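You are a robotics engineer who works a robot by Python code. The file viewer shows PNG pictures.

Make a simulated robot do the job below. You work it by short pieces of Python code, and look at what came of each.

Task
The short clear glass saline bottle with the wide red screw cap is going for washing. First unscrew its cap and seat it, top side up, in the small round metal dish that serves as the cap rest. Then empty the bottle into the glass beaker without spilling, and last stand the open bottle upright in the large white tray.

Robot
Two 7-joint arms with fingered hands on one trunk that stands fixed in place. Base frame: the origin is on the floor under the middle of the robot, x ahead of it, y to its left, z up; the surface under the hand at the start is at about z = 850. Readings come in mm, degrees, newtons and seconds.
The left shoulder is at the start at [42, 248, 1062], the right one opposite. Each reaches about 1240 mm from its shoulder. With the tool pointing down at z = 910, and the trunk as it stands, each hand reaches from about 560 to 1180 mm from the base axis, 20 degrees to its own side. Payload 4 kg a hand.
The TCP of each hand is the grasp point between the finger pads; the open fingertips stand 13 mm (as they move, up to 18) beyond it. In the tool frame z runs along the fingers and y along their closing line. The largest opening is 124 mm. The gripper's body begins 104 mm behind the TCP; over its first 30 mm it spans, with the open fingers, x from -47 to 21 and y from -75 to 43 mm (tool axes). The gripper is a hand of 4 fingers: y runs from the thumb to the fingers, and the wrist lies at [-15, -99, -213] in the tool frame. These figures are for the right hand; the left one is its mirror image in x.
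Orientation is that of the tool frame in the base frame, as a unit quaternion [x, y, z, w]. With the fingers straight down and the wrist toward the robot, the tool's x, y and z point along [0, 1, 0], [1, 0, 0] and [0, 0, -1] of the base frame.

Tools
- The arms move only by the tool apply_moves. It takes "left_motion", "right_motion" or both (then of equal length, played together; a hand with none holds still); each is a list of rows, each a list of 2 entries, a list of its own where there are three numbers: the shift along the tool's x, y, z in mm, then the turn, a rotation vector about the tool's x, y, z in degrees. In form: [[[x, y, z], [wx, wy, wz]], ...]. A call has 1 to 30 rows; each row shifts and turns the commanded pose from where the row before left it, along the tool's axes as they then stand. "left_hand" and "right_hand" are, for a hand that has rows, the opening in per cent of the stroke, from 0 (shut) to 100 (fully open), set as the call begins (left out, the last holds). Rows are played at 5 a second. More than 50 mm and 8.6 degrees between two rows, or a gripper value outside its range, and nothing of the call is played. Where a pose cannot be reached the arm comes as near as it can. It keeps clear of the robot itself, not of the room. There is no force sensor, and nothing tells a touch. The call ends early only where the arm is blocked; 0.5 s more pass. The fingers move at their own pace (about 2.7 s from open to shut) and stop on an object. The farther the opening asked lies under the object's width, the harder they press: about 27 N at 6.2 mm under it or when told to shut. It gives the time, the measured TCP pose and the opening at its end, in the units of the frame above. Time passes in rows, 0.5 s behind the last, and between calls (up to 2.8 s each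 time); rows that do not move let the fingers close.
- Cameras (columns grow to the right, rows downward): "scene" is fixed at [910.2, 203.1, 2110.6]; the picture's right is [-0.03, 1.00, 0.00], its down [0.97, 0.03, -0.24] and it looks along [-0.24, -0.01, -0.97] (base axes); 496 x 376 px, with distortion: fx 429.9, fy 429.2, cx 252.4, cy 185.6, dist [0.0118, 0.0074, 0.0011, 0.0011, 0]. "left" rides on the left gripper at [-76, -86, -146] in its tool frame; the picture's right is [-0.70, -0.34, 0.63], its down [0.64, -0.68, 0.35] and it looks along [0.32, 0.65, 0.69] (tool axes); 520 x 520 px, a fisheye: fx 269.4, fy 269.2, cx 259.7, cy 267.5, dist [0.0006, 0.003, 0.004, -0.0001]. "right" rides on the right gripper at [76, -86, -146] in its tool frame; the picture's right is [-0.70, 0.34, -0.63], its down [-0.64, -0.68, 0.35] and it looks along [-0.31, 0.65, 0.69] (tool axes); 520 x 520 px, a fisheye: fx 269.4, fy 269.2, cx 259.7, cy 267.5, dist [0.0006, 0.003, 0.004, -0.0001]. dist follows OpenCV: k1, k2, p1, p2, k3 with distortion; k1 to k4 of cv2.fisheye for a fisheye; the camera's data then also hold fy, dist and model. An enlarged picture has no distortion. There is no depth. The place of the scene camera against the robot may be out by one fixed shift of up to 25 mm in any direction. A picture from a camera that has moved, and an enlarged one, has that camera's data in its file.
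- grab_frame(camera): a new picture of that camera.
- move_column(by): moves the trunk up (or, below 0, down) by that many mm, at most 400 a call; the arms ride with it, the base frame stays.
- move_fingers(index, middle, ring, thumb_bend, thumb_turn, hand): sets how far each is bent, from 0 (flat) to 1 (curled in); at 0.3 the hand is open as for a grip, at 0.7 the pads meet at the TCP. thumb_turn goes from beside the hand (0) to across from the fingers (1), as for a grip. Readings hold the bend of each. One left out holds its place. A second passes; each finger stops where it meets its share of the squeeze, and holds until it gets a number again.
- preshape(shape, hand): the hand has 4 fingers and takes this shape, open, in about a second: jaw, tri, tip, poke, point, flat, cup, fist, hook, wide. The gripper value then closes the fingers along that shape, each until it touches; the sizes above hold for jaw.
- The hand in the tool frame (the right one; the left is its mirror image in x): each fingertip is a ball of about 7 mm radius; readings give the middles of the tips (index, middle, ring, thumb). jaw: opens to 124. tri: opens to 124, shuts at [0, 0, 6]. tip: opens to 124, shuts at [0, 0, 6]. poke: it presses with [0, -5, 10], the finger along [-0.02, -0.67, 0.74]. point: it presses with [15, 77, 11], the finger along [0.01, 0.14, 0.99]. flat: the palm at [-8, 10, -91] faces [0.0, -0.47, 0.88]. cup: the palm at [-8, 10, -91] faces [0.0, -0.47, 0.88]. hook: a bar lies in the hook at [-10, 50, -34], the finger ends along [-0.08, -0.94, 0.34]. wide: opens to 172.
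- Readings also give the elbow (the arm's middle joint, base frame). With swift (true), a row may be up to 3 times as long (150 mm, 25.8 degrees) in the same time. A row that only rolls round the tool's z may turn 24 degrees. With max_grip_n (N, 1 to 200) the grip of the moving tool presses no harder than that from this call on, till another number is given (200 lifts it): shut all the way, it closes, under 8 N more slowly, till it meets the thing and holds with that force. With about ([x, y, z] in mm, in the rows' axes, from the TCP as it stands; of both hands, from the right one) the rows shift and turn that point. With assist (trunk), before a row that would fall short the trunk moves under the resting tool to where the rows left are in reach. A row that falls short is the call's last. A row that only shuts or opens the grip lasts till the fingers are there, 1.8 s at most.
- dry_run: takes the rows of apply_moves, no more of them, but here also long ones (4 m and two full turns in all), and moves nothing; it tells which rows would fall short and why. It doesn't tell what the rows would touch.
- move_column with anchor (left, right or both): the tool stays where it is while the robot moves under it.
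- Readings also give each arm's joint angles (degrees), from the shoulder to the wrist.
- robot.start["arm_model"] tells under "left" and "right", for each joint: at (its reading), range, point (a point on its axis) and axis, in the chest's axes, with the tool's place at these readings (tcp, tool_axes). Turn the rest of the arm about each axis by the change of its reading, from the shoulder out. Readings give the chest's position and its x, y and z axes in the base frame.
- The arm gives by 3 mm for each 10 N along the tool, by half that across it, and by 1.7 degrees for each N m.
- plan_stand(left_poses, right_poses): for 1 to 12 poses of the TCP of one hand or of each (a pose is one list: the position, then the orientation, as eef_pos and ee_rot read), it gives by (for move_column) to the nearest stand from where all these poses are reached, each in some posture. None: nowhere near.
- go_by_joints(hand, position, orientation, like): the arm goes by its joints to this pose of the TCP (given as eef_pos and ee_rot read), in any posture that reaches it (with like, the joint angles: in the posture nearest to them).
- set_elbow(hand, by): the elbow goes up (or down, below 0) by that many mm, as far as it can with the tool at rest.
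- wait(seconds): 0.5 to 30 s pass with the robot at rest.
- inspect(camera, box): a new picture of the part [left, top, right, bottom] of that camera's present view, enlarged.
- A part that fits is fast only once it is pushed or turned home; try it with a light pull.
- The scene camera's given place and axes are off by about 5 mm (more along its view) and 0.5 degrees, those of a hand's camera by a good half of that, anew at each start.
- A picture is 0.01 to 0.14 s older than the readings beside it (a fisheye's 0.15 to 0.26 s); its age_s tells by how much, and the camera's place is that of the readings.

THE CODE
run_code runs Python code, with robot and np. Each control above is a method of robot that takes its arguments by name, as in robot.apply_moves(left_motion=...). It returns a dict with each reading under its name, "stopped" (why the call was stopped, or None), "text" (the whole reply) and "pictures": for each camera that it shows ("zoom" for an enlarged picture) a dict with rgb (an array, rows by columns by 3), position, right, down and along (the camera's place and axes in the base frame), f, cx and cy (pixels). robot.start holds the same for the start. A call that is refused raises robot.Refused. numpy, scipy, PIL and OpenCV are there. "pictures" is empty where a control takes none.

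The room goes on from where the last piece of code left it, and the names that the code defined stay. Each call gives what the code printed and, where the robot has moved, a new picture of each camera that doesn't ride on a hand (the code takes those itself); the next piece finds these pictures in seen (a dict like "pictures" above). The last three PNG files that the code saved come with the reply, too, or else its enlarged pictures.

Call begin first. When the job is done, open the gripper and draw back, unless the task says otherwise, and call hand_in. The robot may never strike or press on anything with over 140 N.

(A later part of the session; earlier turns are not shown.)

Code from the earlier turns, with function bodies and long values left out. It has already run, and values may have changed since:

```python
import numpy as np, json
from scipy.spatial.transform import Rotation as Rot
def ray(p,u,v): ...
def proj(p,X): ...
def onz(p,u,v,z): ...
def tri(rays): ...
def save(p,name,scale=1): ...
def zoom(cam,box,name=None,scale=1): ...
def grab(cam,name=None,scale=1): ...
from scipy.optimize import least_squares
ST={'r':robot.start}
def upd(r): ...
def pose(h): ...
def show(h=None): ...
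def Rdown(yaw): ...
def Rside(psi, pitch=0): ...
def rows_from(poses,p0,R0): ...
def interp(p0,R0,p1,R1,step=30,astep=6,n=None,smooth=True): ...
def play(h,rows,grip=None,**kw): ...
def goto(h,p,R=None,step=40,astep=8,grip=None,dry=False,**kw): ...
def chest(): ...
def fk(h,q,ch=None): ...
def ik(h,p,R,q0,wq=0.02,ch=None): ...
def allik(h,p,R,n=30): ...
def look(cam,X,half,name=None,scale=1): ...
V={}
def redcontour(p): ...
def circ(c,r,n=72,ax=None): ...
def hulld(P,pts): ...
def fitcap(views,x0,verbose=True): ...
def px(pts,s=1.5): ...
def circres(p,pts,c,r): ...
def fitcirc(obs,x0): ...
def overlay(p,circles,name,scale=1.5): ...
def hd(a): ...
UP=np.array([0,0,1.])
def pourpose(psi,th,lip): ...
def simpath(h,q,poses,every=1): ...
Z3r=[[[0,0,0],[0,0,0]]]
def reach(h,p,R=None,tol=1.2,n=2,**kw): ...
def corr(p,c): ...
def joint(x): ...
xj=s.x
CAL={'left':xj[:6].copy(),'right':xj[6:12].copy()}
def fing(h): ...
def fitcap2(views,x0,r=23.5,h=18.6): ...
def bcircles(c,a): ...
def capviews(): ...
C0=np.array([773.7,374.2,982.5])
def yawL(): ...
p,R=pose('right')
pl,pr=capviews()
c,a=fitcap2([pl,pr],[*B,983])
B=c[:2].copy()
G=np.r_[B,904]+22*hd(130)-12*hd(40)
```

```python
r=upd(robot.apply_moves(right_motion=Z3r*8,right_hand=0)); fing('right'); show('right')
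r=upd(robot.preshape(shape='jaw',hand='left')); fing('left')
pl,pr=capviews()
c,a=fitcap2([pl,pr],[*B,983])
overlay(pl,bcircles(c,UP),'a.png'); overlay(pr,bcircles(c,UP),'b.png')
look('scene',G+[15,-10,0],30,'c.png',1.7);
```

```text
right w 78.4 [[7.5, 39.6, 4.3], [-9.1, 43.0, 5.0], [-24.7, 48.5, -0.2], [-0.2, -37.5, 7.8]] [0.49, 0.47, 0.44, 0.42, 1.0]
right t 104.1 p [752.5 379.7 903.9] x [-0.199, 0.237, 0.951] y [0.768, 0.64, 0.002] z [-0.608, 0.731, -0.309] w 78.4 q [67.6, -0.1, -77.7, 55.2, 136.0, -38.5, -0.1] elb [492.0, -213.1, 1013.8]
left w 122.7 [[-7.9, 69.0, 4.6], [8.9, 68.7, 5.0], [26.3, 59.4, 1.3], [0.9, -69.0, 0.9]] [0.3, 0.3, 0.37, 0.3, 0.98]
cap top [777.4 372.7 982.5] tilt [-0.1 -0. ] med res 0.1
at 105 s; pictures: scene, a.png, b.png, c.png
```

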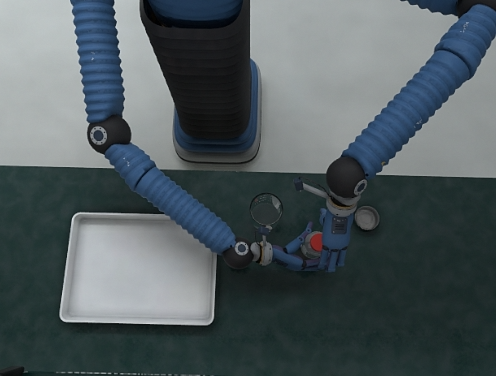

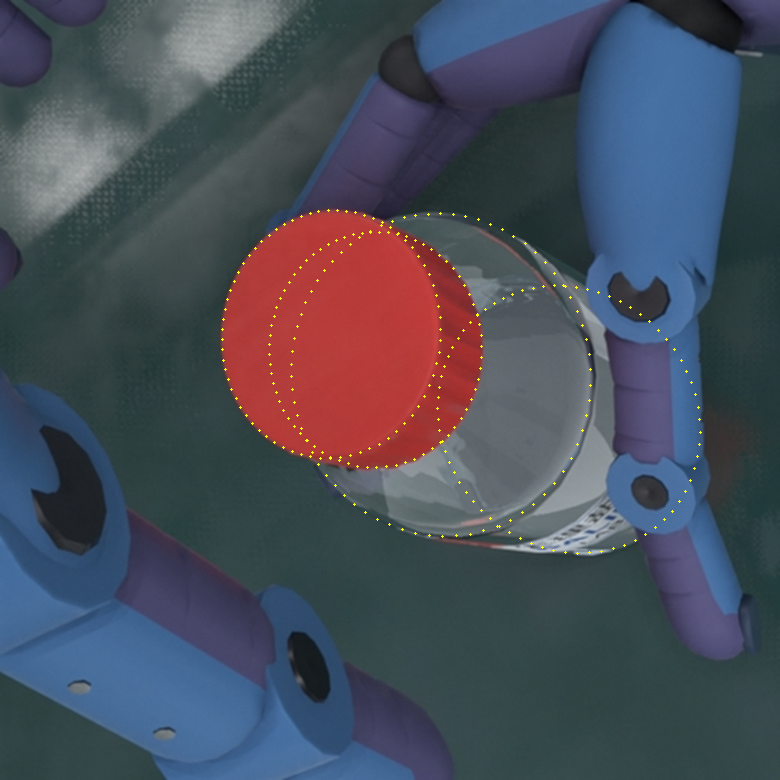

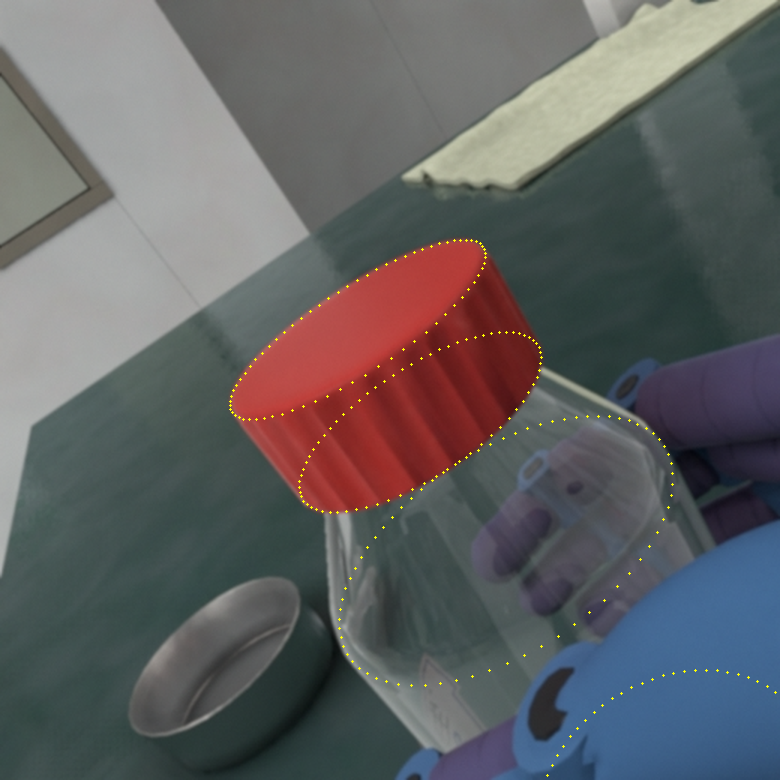

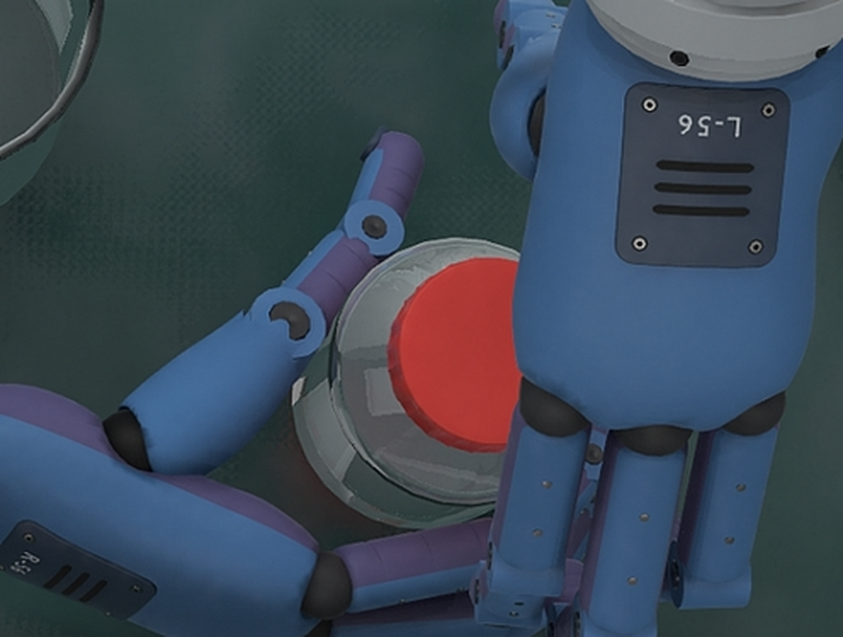

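```python
C0=c.copy()
OFF=np.array([5.,0,-5])   # cap top centre in left tool frame
def capgrip(yaw,off=None,dz=0):
    off=OFF if off is None else off
    R=Rdown(yaw); return C0+[0,0,dz]-R@off,R
p,R=capgrip(-25)
reach('left',p+[0,0,35],R,grip=60)
reach('left',p,R,step=12,tol=0.7); show('left')
r=upd(robot.apply_moves(left_motion=Z3r*4,left_hand=46)); fing('left')
r=upd(robot.apply_moves(left_motion=Z3r*7,left_hand=0)); fing('left'); show()
def line():
    r=ST['r']; pl_,Rl=pose('left'); pr_,Rr=pose('right')
    print('yaw %.1f'%yawL(),pl_,'w',r['left_gripper_width'],np.array(r['left_fingertips']).round(0).astype(int).tolist(),'| R',pr_,'%.1f'%np.degrees(np.arctan2(Rr[1,1],Rr[0,1])),r['right_gripper_width'],r['right_fingertips'][3])
ims=[]
def snap():
    ims.append(look('right',C0+[0,0,-10],75)['rgb'])
def sheet(name='a.png',n=3):
    L=list(ims)
    while len(L)%n: L.append(np.zeros_like(L[0]))
    save(np.vstack([np.hstack(L[i:i+n]) for i in range(0,len(L),n)]),name)
snap(); line()
for i in range(5):
    play('left',[[[0,0,0],[0,0,-2]]]*2,about=[5,0,0]); line(); snap()
    if ST['r']['left_gripper_width']<40: break
sheet(); look('left',C0,80,'c.png',1.5);
```

```text
left t 110.3 p [775.3 367.7 978. ] x [0.424, 0.906, -0.002] y [0.906, -0.424, -0.001] z [-0.002, -0.001, -1.0] w 74.5 q [111.1, 59.7, -118.3, 101.1, 85.6, -41.5, 19.4] elb [291.3, 684.5, 1299.3]
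left w 57.8 [[-8.0, 35.8, 4.9], [8.6, 36.1, 5.5], [25.7, 35.6, -0.1], [0.3, -38.1, 5.8]] [0.51, 0.51, 0.52, 0.51, 1.0]
left w 44.7 [[-9.2, 26.4, 4.7], [9.0, 29.0, 4.9], [26.6, 22.0, -0.1], [-0.8, -33.3, 8.0]] [0.58, 0.56, 0.61, 0.54, 1.0]
left t 114.2 p [776.3 368.7 978.4] x [0.424, 0.906, -0.005] y [0.906, -0.424, -0.003] z [-0.005, -0.003, -1.0] w 44.7 q [111.2, 59.7, -118.3, 101.1, 85.6, -41.5, 19.6] elb [291.3, 684.5, 1299.3]
right t 114.2 p [753.  379.6 904.2] x [-0.199, 0.234, 0.952] y [0.769, 0.64, 0.004] z [-0.608, 0.732, -0.307] w 77.4 q [67.4, -0.2, -77.5, 54.9, 136.1, -38.6, -0.4] elb [492.5, -213.8, 1013.7]
yaw -25.1 [776.3 368.7 978.4] w 44.7 [[-9, 26, 5], [9, 29, 5], [27, 22, 0], [-1, -33, 8]] | R [753.  379.6 904.2] 39.8 77.4 [-0.3, -40.1, 7.3]
yaw -21.3 [774.9 367.9 977.3] w 44.4 [[-9, 25, 6], [9, 29, 5], [27, 22, 0], [1, -33, 7]] | R [753.3 379.5 904.2] 39.9 77.3 [-0.3, -40.1, 7.3]
yaw -17.4 [775.  367.5 977.4] w 44.3 [[-9, 25, 6], [7, 29, 4], [26, 24, -1], [1, -33, 6]] | R [753.1 379.6 903.7] 40.2 77.3 [-0.6, -40.1, 7.3]
yaw -13.8 [776.6 366.7 977.9] w 44.6 [[-8, 24, 5], [7, 29, 4], [25, 23, 0], [1, -33, 7]] | R [752.7 379.6 903.7] 40.6 77.3 [-0.6, -40.1, 7.3]
yaw -9.7 [777.  366.2 978.3] w 42.7 [[-8, 22, 4], [8, 27, 4], [25, 23, 0], [-3, -31, 7]] | R [752.4 381.1 903.8] 40.6 77.8 [-0.6, -40.1, 7.3]
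yaw -6.2 [776.6 366.6 977.4] w 42.4 [[-8, 21, 4], [8, 28, 5], [25, 24, 2], [0, -32, 7]] | R [752.1 381.3 903.8] 40.7 77.8 [-0.6, -40.1, 7.3]
at 118 s; pictures: scene, a.png, c.png
```

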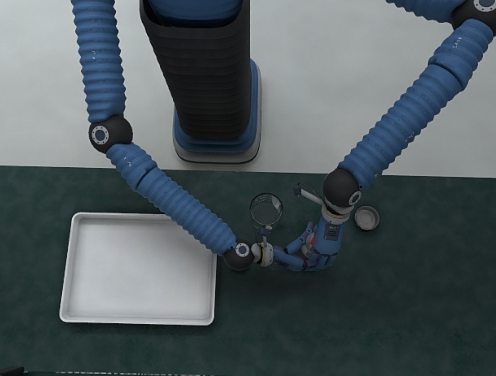

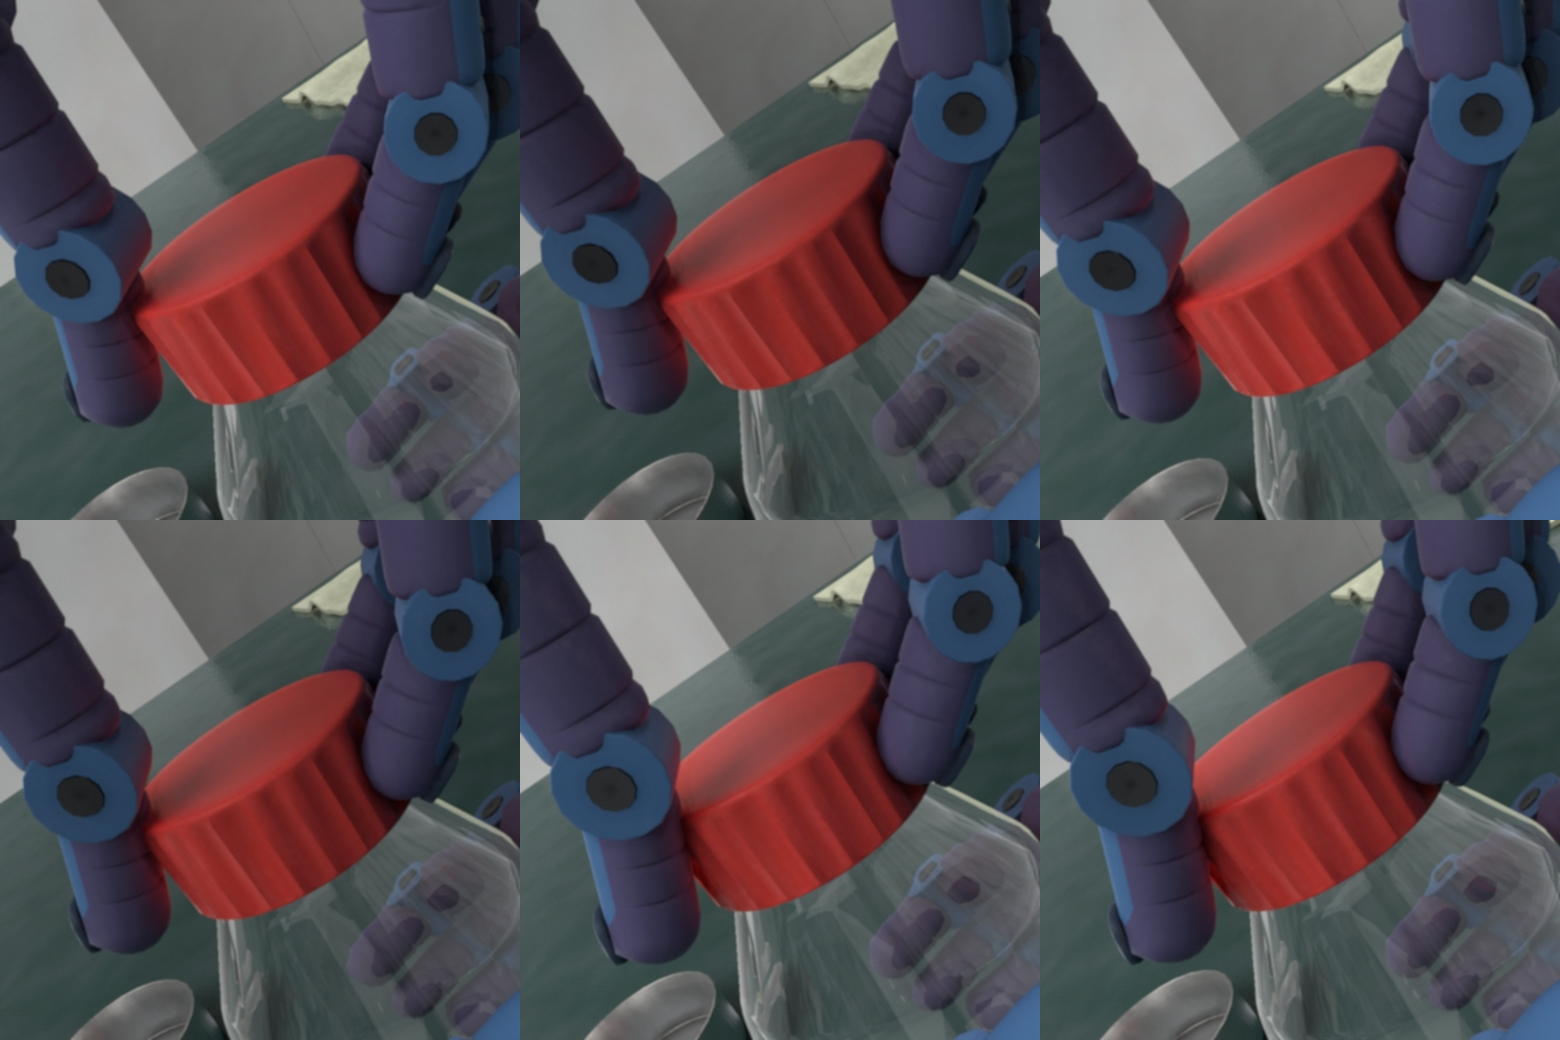

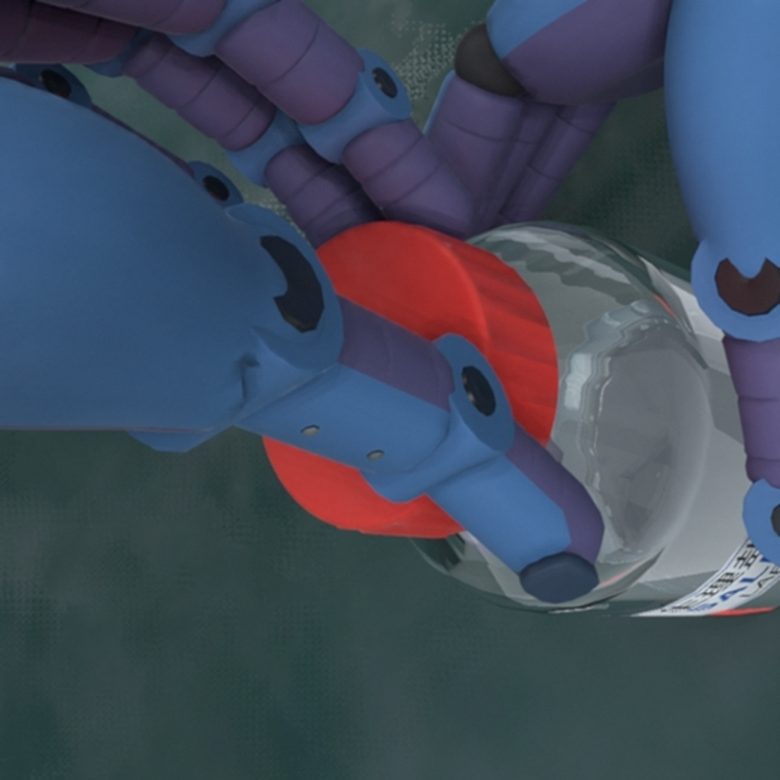

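```python
from scipy.ndimage import map_coordinates
def fitpos(p,c0,a=UP,r=23.5,h=18.6):
    cs=redcontour(p)[::3]; d=(c0-p['position']); d/=np.linalg.norm(d)
    def f(x):
        P=np.r_[circ(x,r,ax=a),circ(x-a*h,r,ax=a)]
        return np.r_[hulld(proj(p,P),cs)*np.linalg.norm(x-p['position'])/p['f'],(x-c0)@d*2]
    return least_squares(f,c0,loss='cauchy',f_scale=0.3).x
def unwrap(p,c,a0=180,a1=350,r=23.3,zs=np.arange(2,-24,-0.2),da=0.15):
    A=np.radians(np.arange(a0,a1,da)); AA,ZZ=np.meshgrid(A,zs)
    X=np.stack([c[0]+r*np.cos(AA),c[1]+r*np.sin(AA),c[2]+ZZ],-1).reshape(-1,3)
    uv=proj(p,X); return np.stack([map_coordinates(p['rgb'][...,k],[uv[:,1],uv[:,0]],order=1) for k in range(3)],-1).reshape(*AA.shape,3)
pn=corr(look('right',C0+[0,0,-10],75),CAL['right'])
U=[]
for p in [corr(V['rb2'],CAL['right']),pr,pn]:
    cc=fitpos(p,C0 if p is not None else C0); print(cc); U.append(unwrap(p,cc))
save(np.clip(np.vstack(U)*1.5,0,255).astype(np.uint8),'a.png')
zoom('right',[170,190,330,350],'b.png',1.5);
```

```text
[770.3 369.8 983.2]
[777.5 372.7 982.5]
[779.2 379.6 982.2]
at 118 s; pictures: a.png, b.png
```

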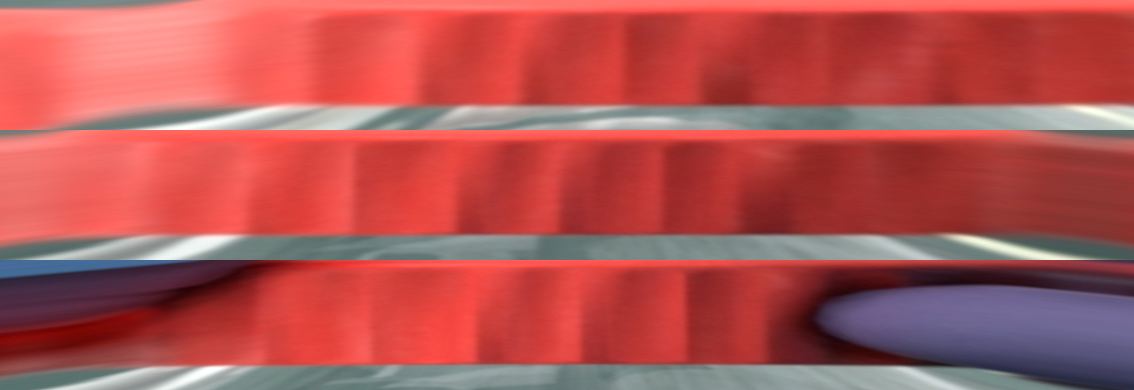

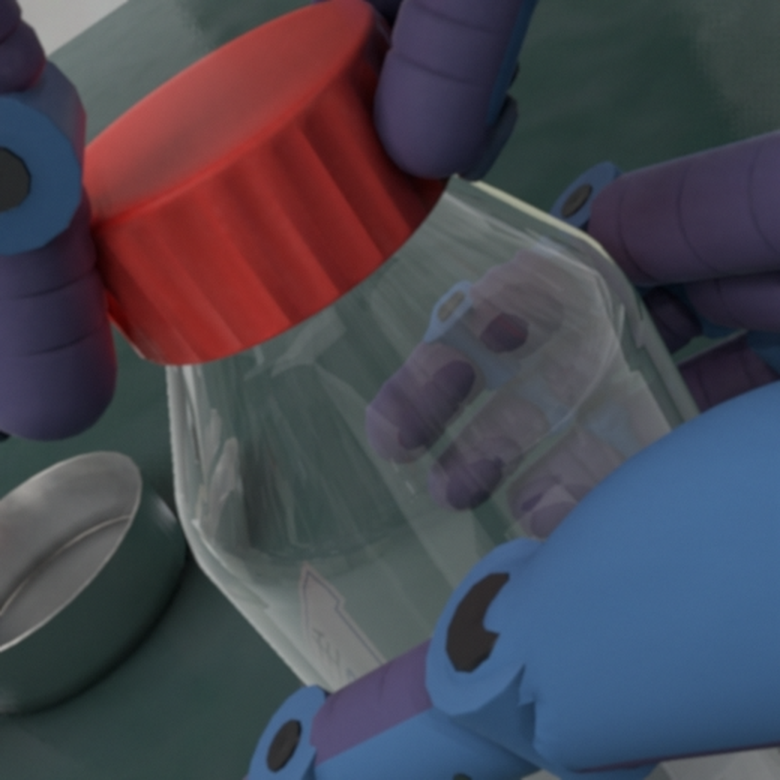

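```python
r=upd(robot.apply_moves(left_motion=Z3r*5,left_hand=65))
p,R=pose('left'); goto('left',p+[0,0,45],R,step=20)
r=upd(robot.preshape(shape='tri',hand='left'))
r=upd(robot.apply_moves(left_motion=Z3r*5,left_hand=62))
pl,pr=capviews(); c,a=fitcap2([pl,pr],C0); C0=c.copy(); show('right')
def capgrip(yaw,beta=12,depth=7,ox=0,oy=-0.5,roll=0):
    R0=Rdown(yaw); R=R0@Rot.from_rotvec([-beta,0,0],degrees=True).as_matrix()@Rot.from_rotvec([0,roll,0],degrees=True).as_matrix()
    return C0-R0@np.array([ox,oy,-depth]),R
def turn(deg,n,dz=0,h='left',c=None):
    p,R=pose(h); c=C0 if c is None else c
    P=[]
    for i in range(1,n+1):
        Q=Rot.from_rotvec([0,0,deg*i/n],degrees=True).as_matrix(); P.append((c+Q@(p-c)+[0,0,dz*i/n],Q@R))
    return play(h,rows_from(P,p,R))
p,R=capgrip(-25,ox=-1)
reach('left',p+[0,0,30],R)
reach('left',p,R,step=12,tol=0.7); show('left')
r=upd(robot.apply_moves(left_motion=Z3r*4,left_hand=46)); fing('left')
r=upd(robot.apply_moves(left_motion=Z3r*7,left_hand=0)); fing('left'); show()
PS=[]
def snap():
    p=corr(zoom('right',[140,170,300,330]),CAL['right']); PS.append(p); ims.append(p['rgb'])
ims=[]; snap(); line()
for i in range(5):
    turn(4,2); line(); snap()
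    if ST['r']['left_gripper_width']<40: break
sheet()
U=[]
for p in PS:
    cc=fitpos(p,C0); print(cc); U.append(unwrap(p,cc))
save(np.clip(np.vstack(U)*1.5,0,255).astype(np.uint8),'b.png')
```

```text
cap top [778.6 372.8 983.1] tilt [-0.1  0.5] med res 0.13
right t 125.9 p [752.7 380.7 903.3] x [-0.201, 0.233, 0.951] y [0.767, 0.641, 0.005] z [-0.609, 0.731, -0.308] w 78.2 q [67.0, -0.4, -77.3, 54.3, 136.1, -39.0, -1.1] elb [491.1, -209.2, 1013.6]
left t 131.4 p [779.4 372.5 975.4] x [0.427, 0.904, 0.003] y [0.884, -0.418, 0.207] z [0.188, -0.086, -0.978] w 77.4 q [107.0, 64.5, -116.3, 104.9, 72.6, -30.2, 26.7] elb [263.0, 702.8, 1278.3]
left w 57.5 [[-8.0, 35.7, 4.5], [9.0, 36.8, 5.4], [23.8, -10.1, -67.2], [-0.4, -36.9, 5.8]] [0.51, 0.52, 0.95, 0.51, 1.0]
left w 49.8 [[-9.4, 28.9, 5.2], [8.8, 29.6, 4.3], [24.0, -6.7, -78.7], [0.1, -31.9, 7.5]] [0.56, 0.55, 1.0, 0.52, 1.0]
left t 135.9 p [778.4 373.3 976.3] x [0.424, 0.906, 0.002] y [0.887, -0.416, 0.201] z [0.183, -0.084, -0.98] w 49.8 q [107.1, 64.5, -116.3, 104.9, 73.0, -30.4, 26.4] elb [264.2, 701.0, 1279.9]
right t 135.9 p [754.3 378.9 904.4] x [-0.196, 0.234, 0.952] y [0.767, 0.641, 0.001] z [-0.611, 0.731, -0.305] w 77.8 q [66.7, -0.7, -77.1, 53.6, 136.3, -39.5, -1.5] elb [488.9, -203.3, 1018.1]
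yaw -25.1 [778.4 373.3 976.3] w 49.8 [[-9, 29, 5], [9, 30, 4], [24, -7, -79], [0, -32, 8]] | R [754.3 378.9 904.4] 39.9 77.8 [-1.5, -39.7, 6.1]
yaw -21.5 [778.1 372.2 977.1] w 48.6 [[-11, 29, 6], [9, 30, 4], [24, -6, -80], [2, -32, 8]] | R [754.3 378.8 904.2] 40.0 77.7 [-1.1, -38.8, 7.8]
yaw -17.7 [778.3 372.1 977.1] w 65.2 [[-11, 29, 6], [8, 30, 5], [24, -6, -80], [2, -30, 8]] | R [754.2 378.  904.1] 40.4 77.7 [-1.8, -37.9, 7.6]
yaw -14.0 [777.9 372.1 975.6] w 47.6 [[-11, 29, 6], [8, 30, 5], [24, -6, -80], [3, -33, 7]] | R [754.3 377.7 904. ] 40.8 77.4 [-1.8, -37.9, 7.6]
yaw -10.5 [778.4 372.5 975.6] w 48.0 [[-11, 29, 6], [8, 30, 5], [24, -6, -80], [1, -33, 8]] | R [754.1 377.8 903.9] 41.1 77.5 [-1.3, -37.0, 7.4]
yaw -6.2 [780.1 373.3 975.6] w 47.2 [[-9, 29, 5], [9, 28, 5], [24, -6, -80], [-3, -32, 9]] | R [752.1 379.8 904.3] 40.9 76.0 [-1.1, -32.8, 7.7]
[781.2 373.3 982.4]
[780.4 372.4 983.2]
[780.1 372.7 982.6]
[779.8 372.3 981.8]
[780.1 371.7 982.6]
[783.4 370.5 983.4]
at 140 s; pictures: scene, a.png, b.png
```

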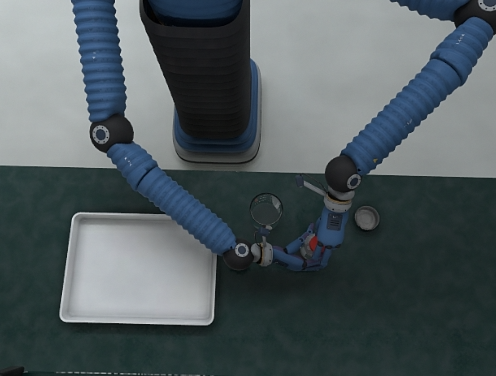

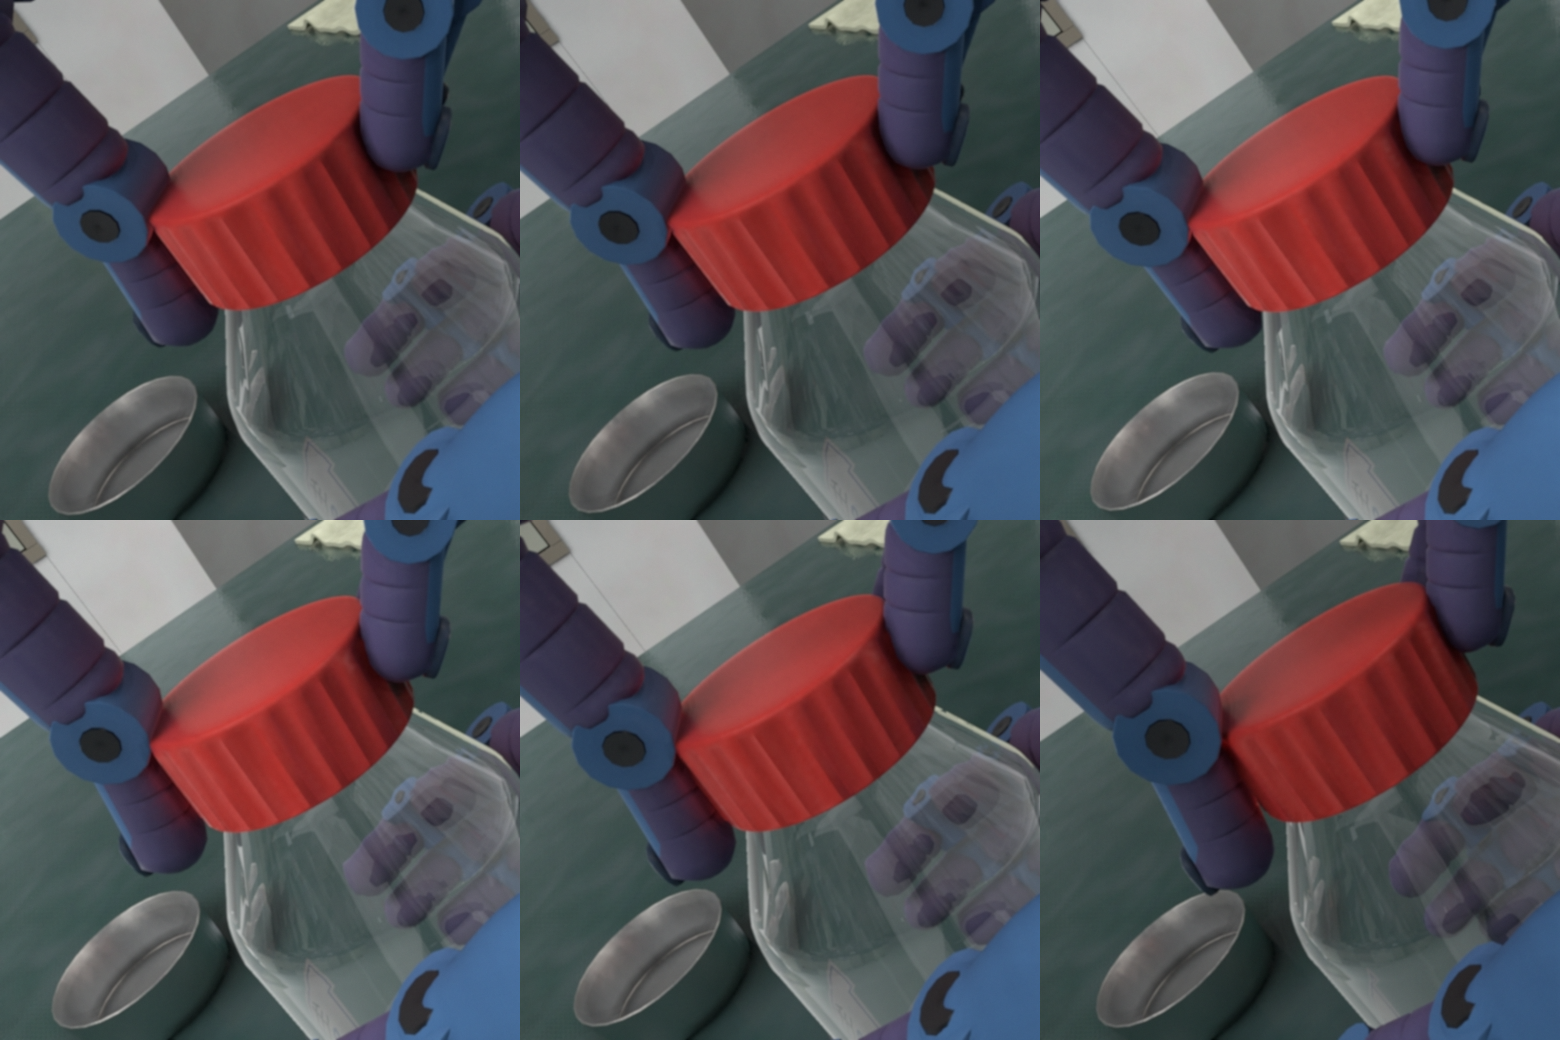

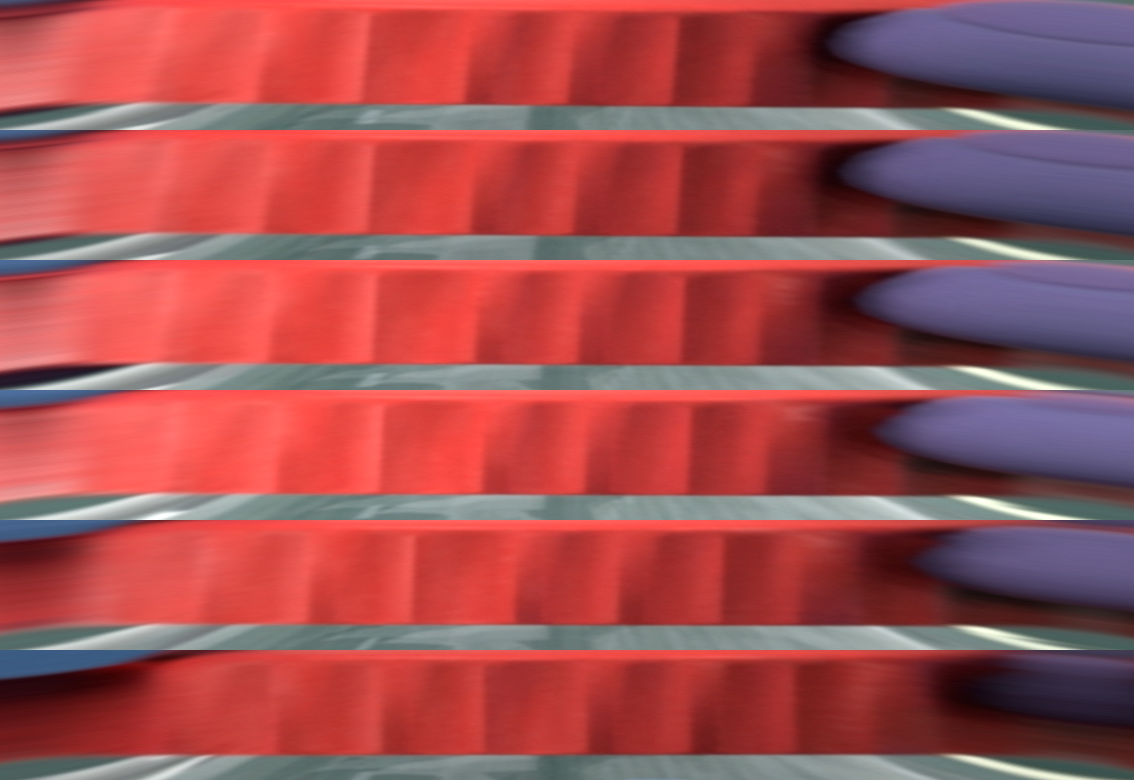

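```python
fing('right')
grab('right','a.png',1.5)
look('left',[*B,940],90,'b.png',1.5)
look('scene',G+[15,-10,0],30,'c.png',1.7);
```

```text
right w 76.0 [[8.5, 39.6, 3.7], [-11.0, 39.0, 4.7], [-25.5, 48.4, 1.4], [-1.1, -32.8, 7.7]] [0.49, 0.49, 0.44, 0.48, 1.0]
at 140 s; pictures: a.png, b.png, c.png
```

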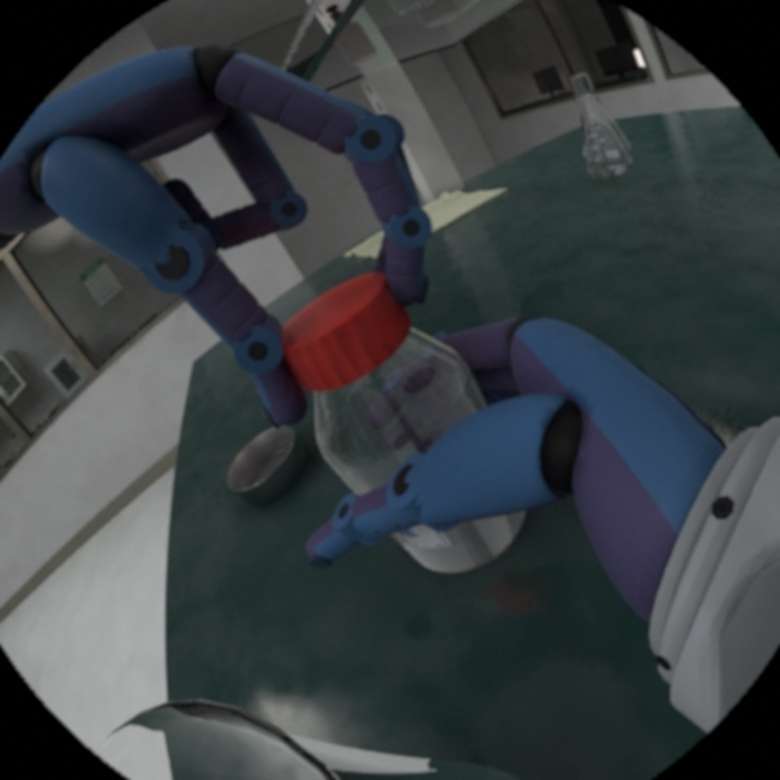

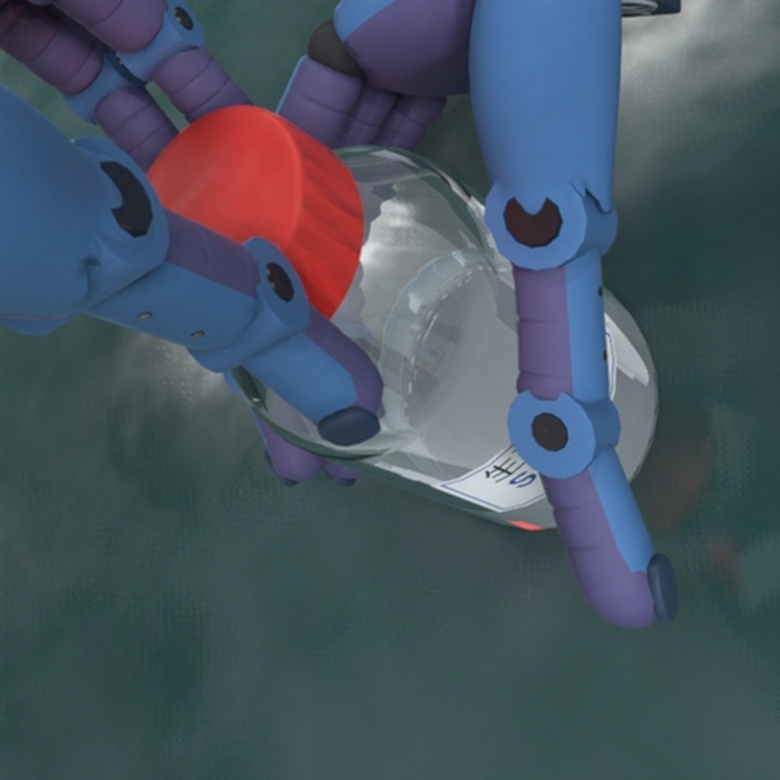

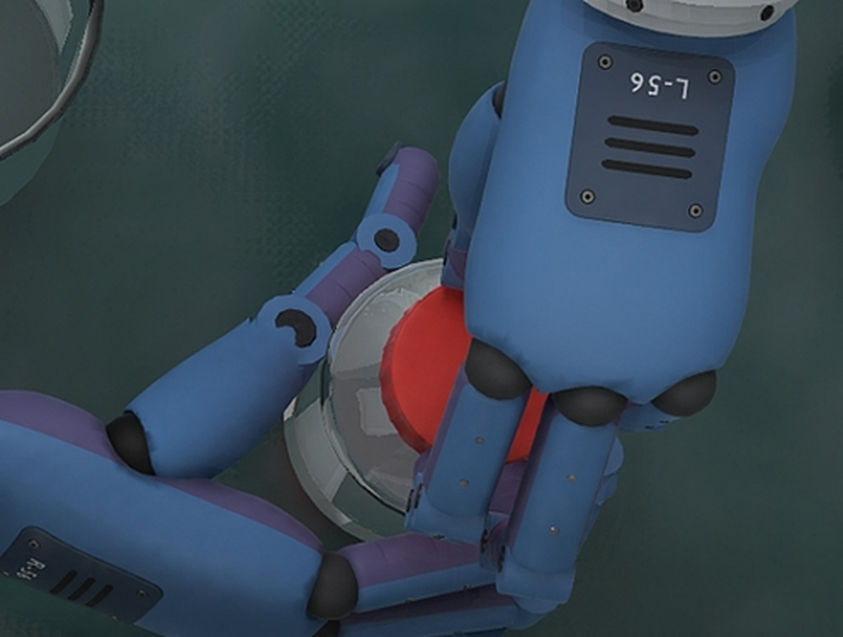

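```python
pl2=corr(look('left',[*B,930],90),CAL['left']); pr2=corr(look('right',[*B,915],120),CAL['right'])
c2,a2=fitcap2([pl2,PS[-1]],C0)
zs=np.arange(-50,-130,-0.5)
U=[unwrap(corr(V['b3'],CAL['left']),xj[12:15],90,290,34.5,zs,0.2),unwrap(corr(V['b2'],CAL['left']),xj[12:15],90,290,34.5,zs,0.2),unwrap(pl,C0,90,290,34.5,zs,0.2),unwrap(pl2,c2,90,290,34.5,zs,0.2),unwrap(pr2,c2,90,290,34.5,zs,0.2)]
save(np.clip(np.vstack(U)*1.2,0,255).astype(np.uint8),'a.png')
overlay(pl2,bcircles(c2,a2),'b.png'); overlay(pr2,bcircles(c2,a2),'c.png')
```

```text
cap top [783.2 369.5 983.7] tilt [-0.9  0.5] med res 0.23
at 140 s; pictures: a.png, b.png, c.png
```

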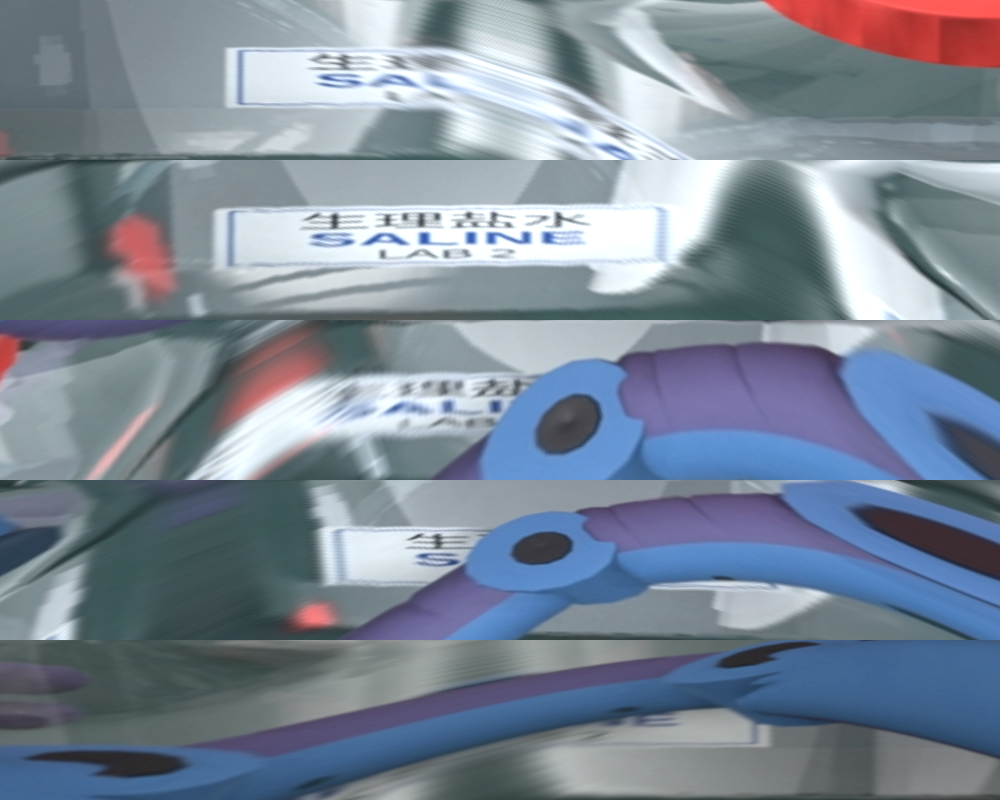

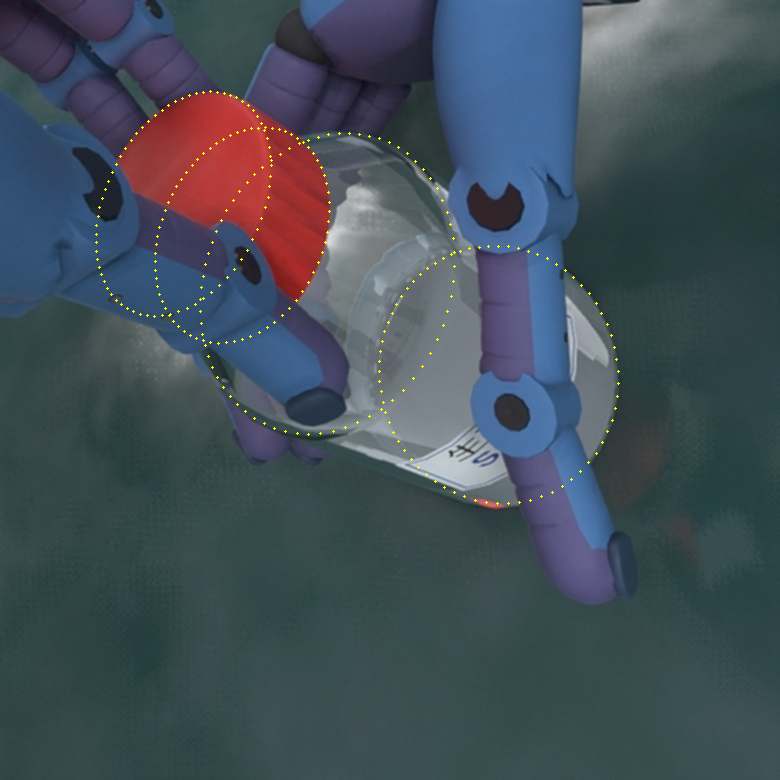

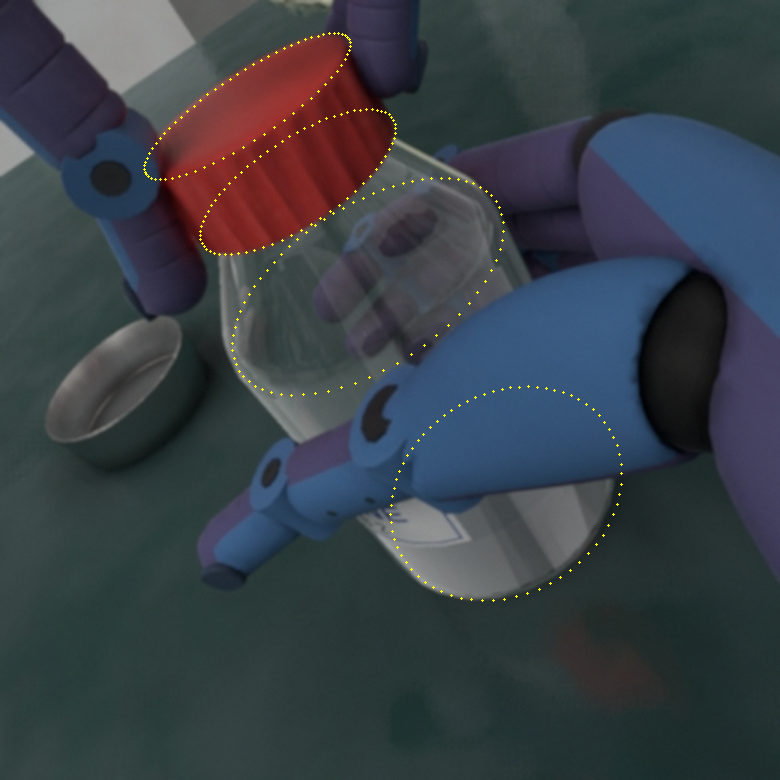

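```python
r=upd(robot.apply_moves(left_motion=Z3r*5,left_hand=60,right_motion=Z3r*5,right_hand=0)); fing('right'); show('right')
pl,pr=capviews(); c,a=fitcap2([pl,pr],C0); C0=c.copy()
p,R=capgrip(-25,ox=-1,depth=8,oy=-0.5)
reach('left',p,R,step=12,astep=5,tol=0.7); show('left')
r=upd(robot.apply_moves(left_motion=Z3r*4,left_hand=46)); fing('left')
r=upd(robot.apply_moves(left_motion=Z3r*7,left_hand=0)); fing('left'); show()
def snap():
    p=corr(zoom('right',[150,165,370,385]),CAL['right']); PS.append(p); ims.append(p['rgb'])
def track(name='b.png'):
    U=[]
    for p in PS:
        cc=fitpos(p,C0); print(cc,end=' ')
        U.append(np.hstack([unwrap(p,cc,210,320,zs=np.arange(0,-20,-0.25),da=0.2),unwrap(p,cc,210,320,34.5,np.arange(-85,-115,-0.375),0.2)]))
    save(np.clip(np.vstack(U)*1.4,0,255).astype(np.uint8),name)
PS=[];ims=[]; snap(); line()
for i in range(5):
    turn(4,2); line(); snap()
    if ST['r']['left_gripper_width']<40: break
sheet(); track()
```

```text
right w 66.0 [[8.5, 40.6, 4.2], [-9.7, 39.0, 5.5], [-25.0, 47.6, 2.4], [-0.9, -34.4, 8.8]] [0.48, 0.49, 0.44, 0.48, 1.0]
right t 142.7 p [752.7 380.8 904.5] x [-0.199, 0.233, 0.952] y [0.766, 0.642, 0.003] z [-0.611, 0.73, -0.307] w 66.0 q [67.0, -0.4, -77.2, 54.3, 136.1, -39.1, -1.1] elb [492.7, -209.0, 1015.0]
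cap top [784.1 371.2 982.5] tilt [-0.3  0.5] med res 0.36
left t 146.0 p [783.9 371.3 975.2] x [0.419, 0.908, -0.0] y [0.889, -0.411, 0.203] z [0.184, -0.085, -0.979] w 74.5 q [109.2, 63.6, -118.5, 104.4, 73.3, -29.6, 27.5] elb [269.5, 700.0, 1283.9]
left w 57.5 [[-9.1, 34.7, 5.7], [7.7, 34.6, 4.8], [24.0, -10.0, -67.0], [-0.2, -38.2, 6.7]] [0.52, 0.51, 0.95, 0.51, 1.0]
left w 49.0 [[-8.9, 30.9, 5.1], [9.1, 29.8, 5.1], [24.5, -5.9, -80.8], [-0.2, -31.2, 7.2]] [0.54, 0.55, 1.0, 0.53, 1.0]
left t 150.3 p [782.7 371.5 975.1] x [0.419, 0.908, -0.001] y [0.889, -0.411, 0.2] z [0.182, -0.085, -0.98] w 49.0 q [109.3, 63.6, -118.5, 104.5, 73.4, -29.8, 27.4] elb [268.2, 703.6, 1282.6]
right t 150.3 p [754.6 378.7 904.2] x [-0.195, 0.23, 0.953] y [0.767, 0.641, 0.002] z [-0.611, 0.732, -0.301] w 65.8 q [67.0, -0.5, -77.1, 54.1, 136.3, -39.3, -1.0] elb [492.2, -208.5, 1012.4]
yaw -24.8 [782.7 371.5 975.1] w 49.0 [[-9, 31, 5], [9, 30, 5], [24, -6, -81], [0, -31, 7]] | R [754.6 378.7 904.2] 39.9 65.8 [-1.5, -33.2, 8.2]
yaw -21.2 [782.6 371.2 975.4] w 48.5 [[-9, 31, 5], [8, 30, 6], [24, -6, -81], [2, -31, 8]] | R [754.6 378.6 904.2] 40.2 65.7 [-1.5, -33.2, 8.2]
yaw -17.7 [782.5 371.  975.9] w 47.4 [[-9, 30, 5], [8, 30, 5], [24, -6, -81], [3, -31, 7]] | R [754.2 378.5 904.2] 40.5 65.1 [-1.5, -33.0, 8.3]
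yaw -13.8 [782.5 370.4 976.3] w 47.4 [[-9, 30, 5], [8, 30, 5], [24, -6, -81], [2, -30, 8]] | R [753.  378.5 904.4] 40.9 64.5 [-2.7, -32.9, 8.4]
yaw -9.9 [782.4 370.8 976.4] w 48.5 [[-10, 30, 5], [8, 31, 6], [24, -6, -81], [5, -30, 8]] | R [753.  378.5 902.7] 40.9 75.9 [-1.3, -31.2, 9.2]
yaw -6.1 [782.7 370.2 976.6] w 48.5 [[-10, 30, 5], [9, 30, 4], [24, -6, -81], [4, -30, 8]] | R [753.  378.2 902.7] 41.1 75.8 [-1.3, -31.2, 9.2]
[785.9 370.  981.8] [787.1 371.2 983. ] [786.2 370.1 983.2] [786.2 369.9 984.2] [787.2 371.1 982.4] [785.9 371.3 982.9]
at 155 s; pictures: scene, a.png, b.png
```

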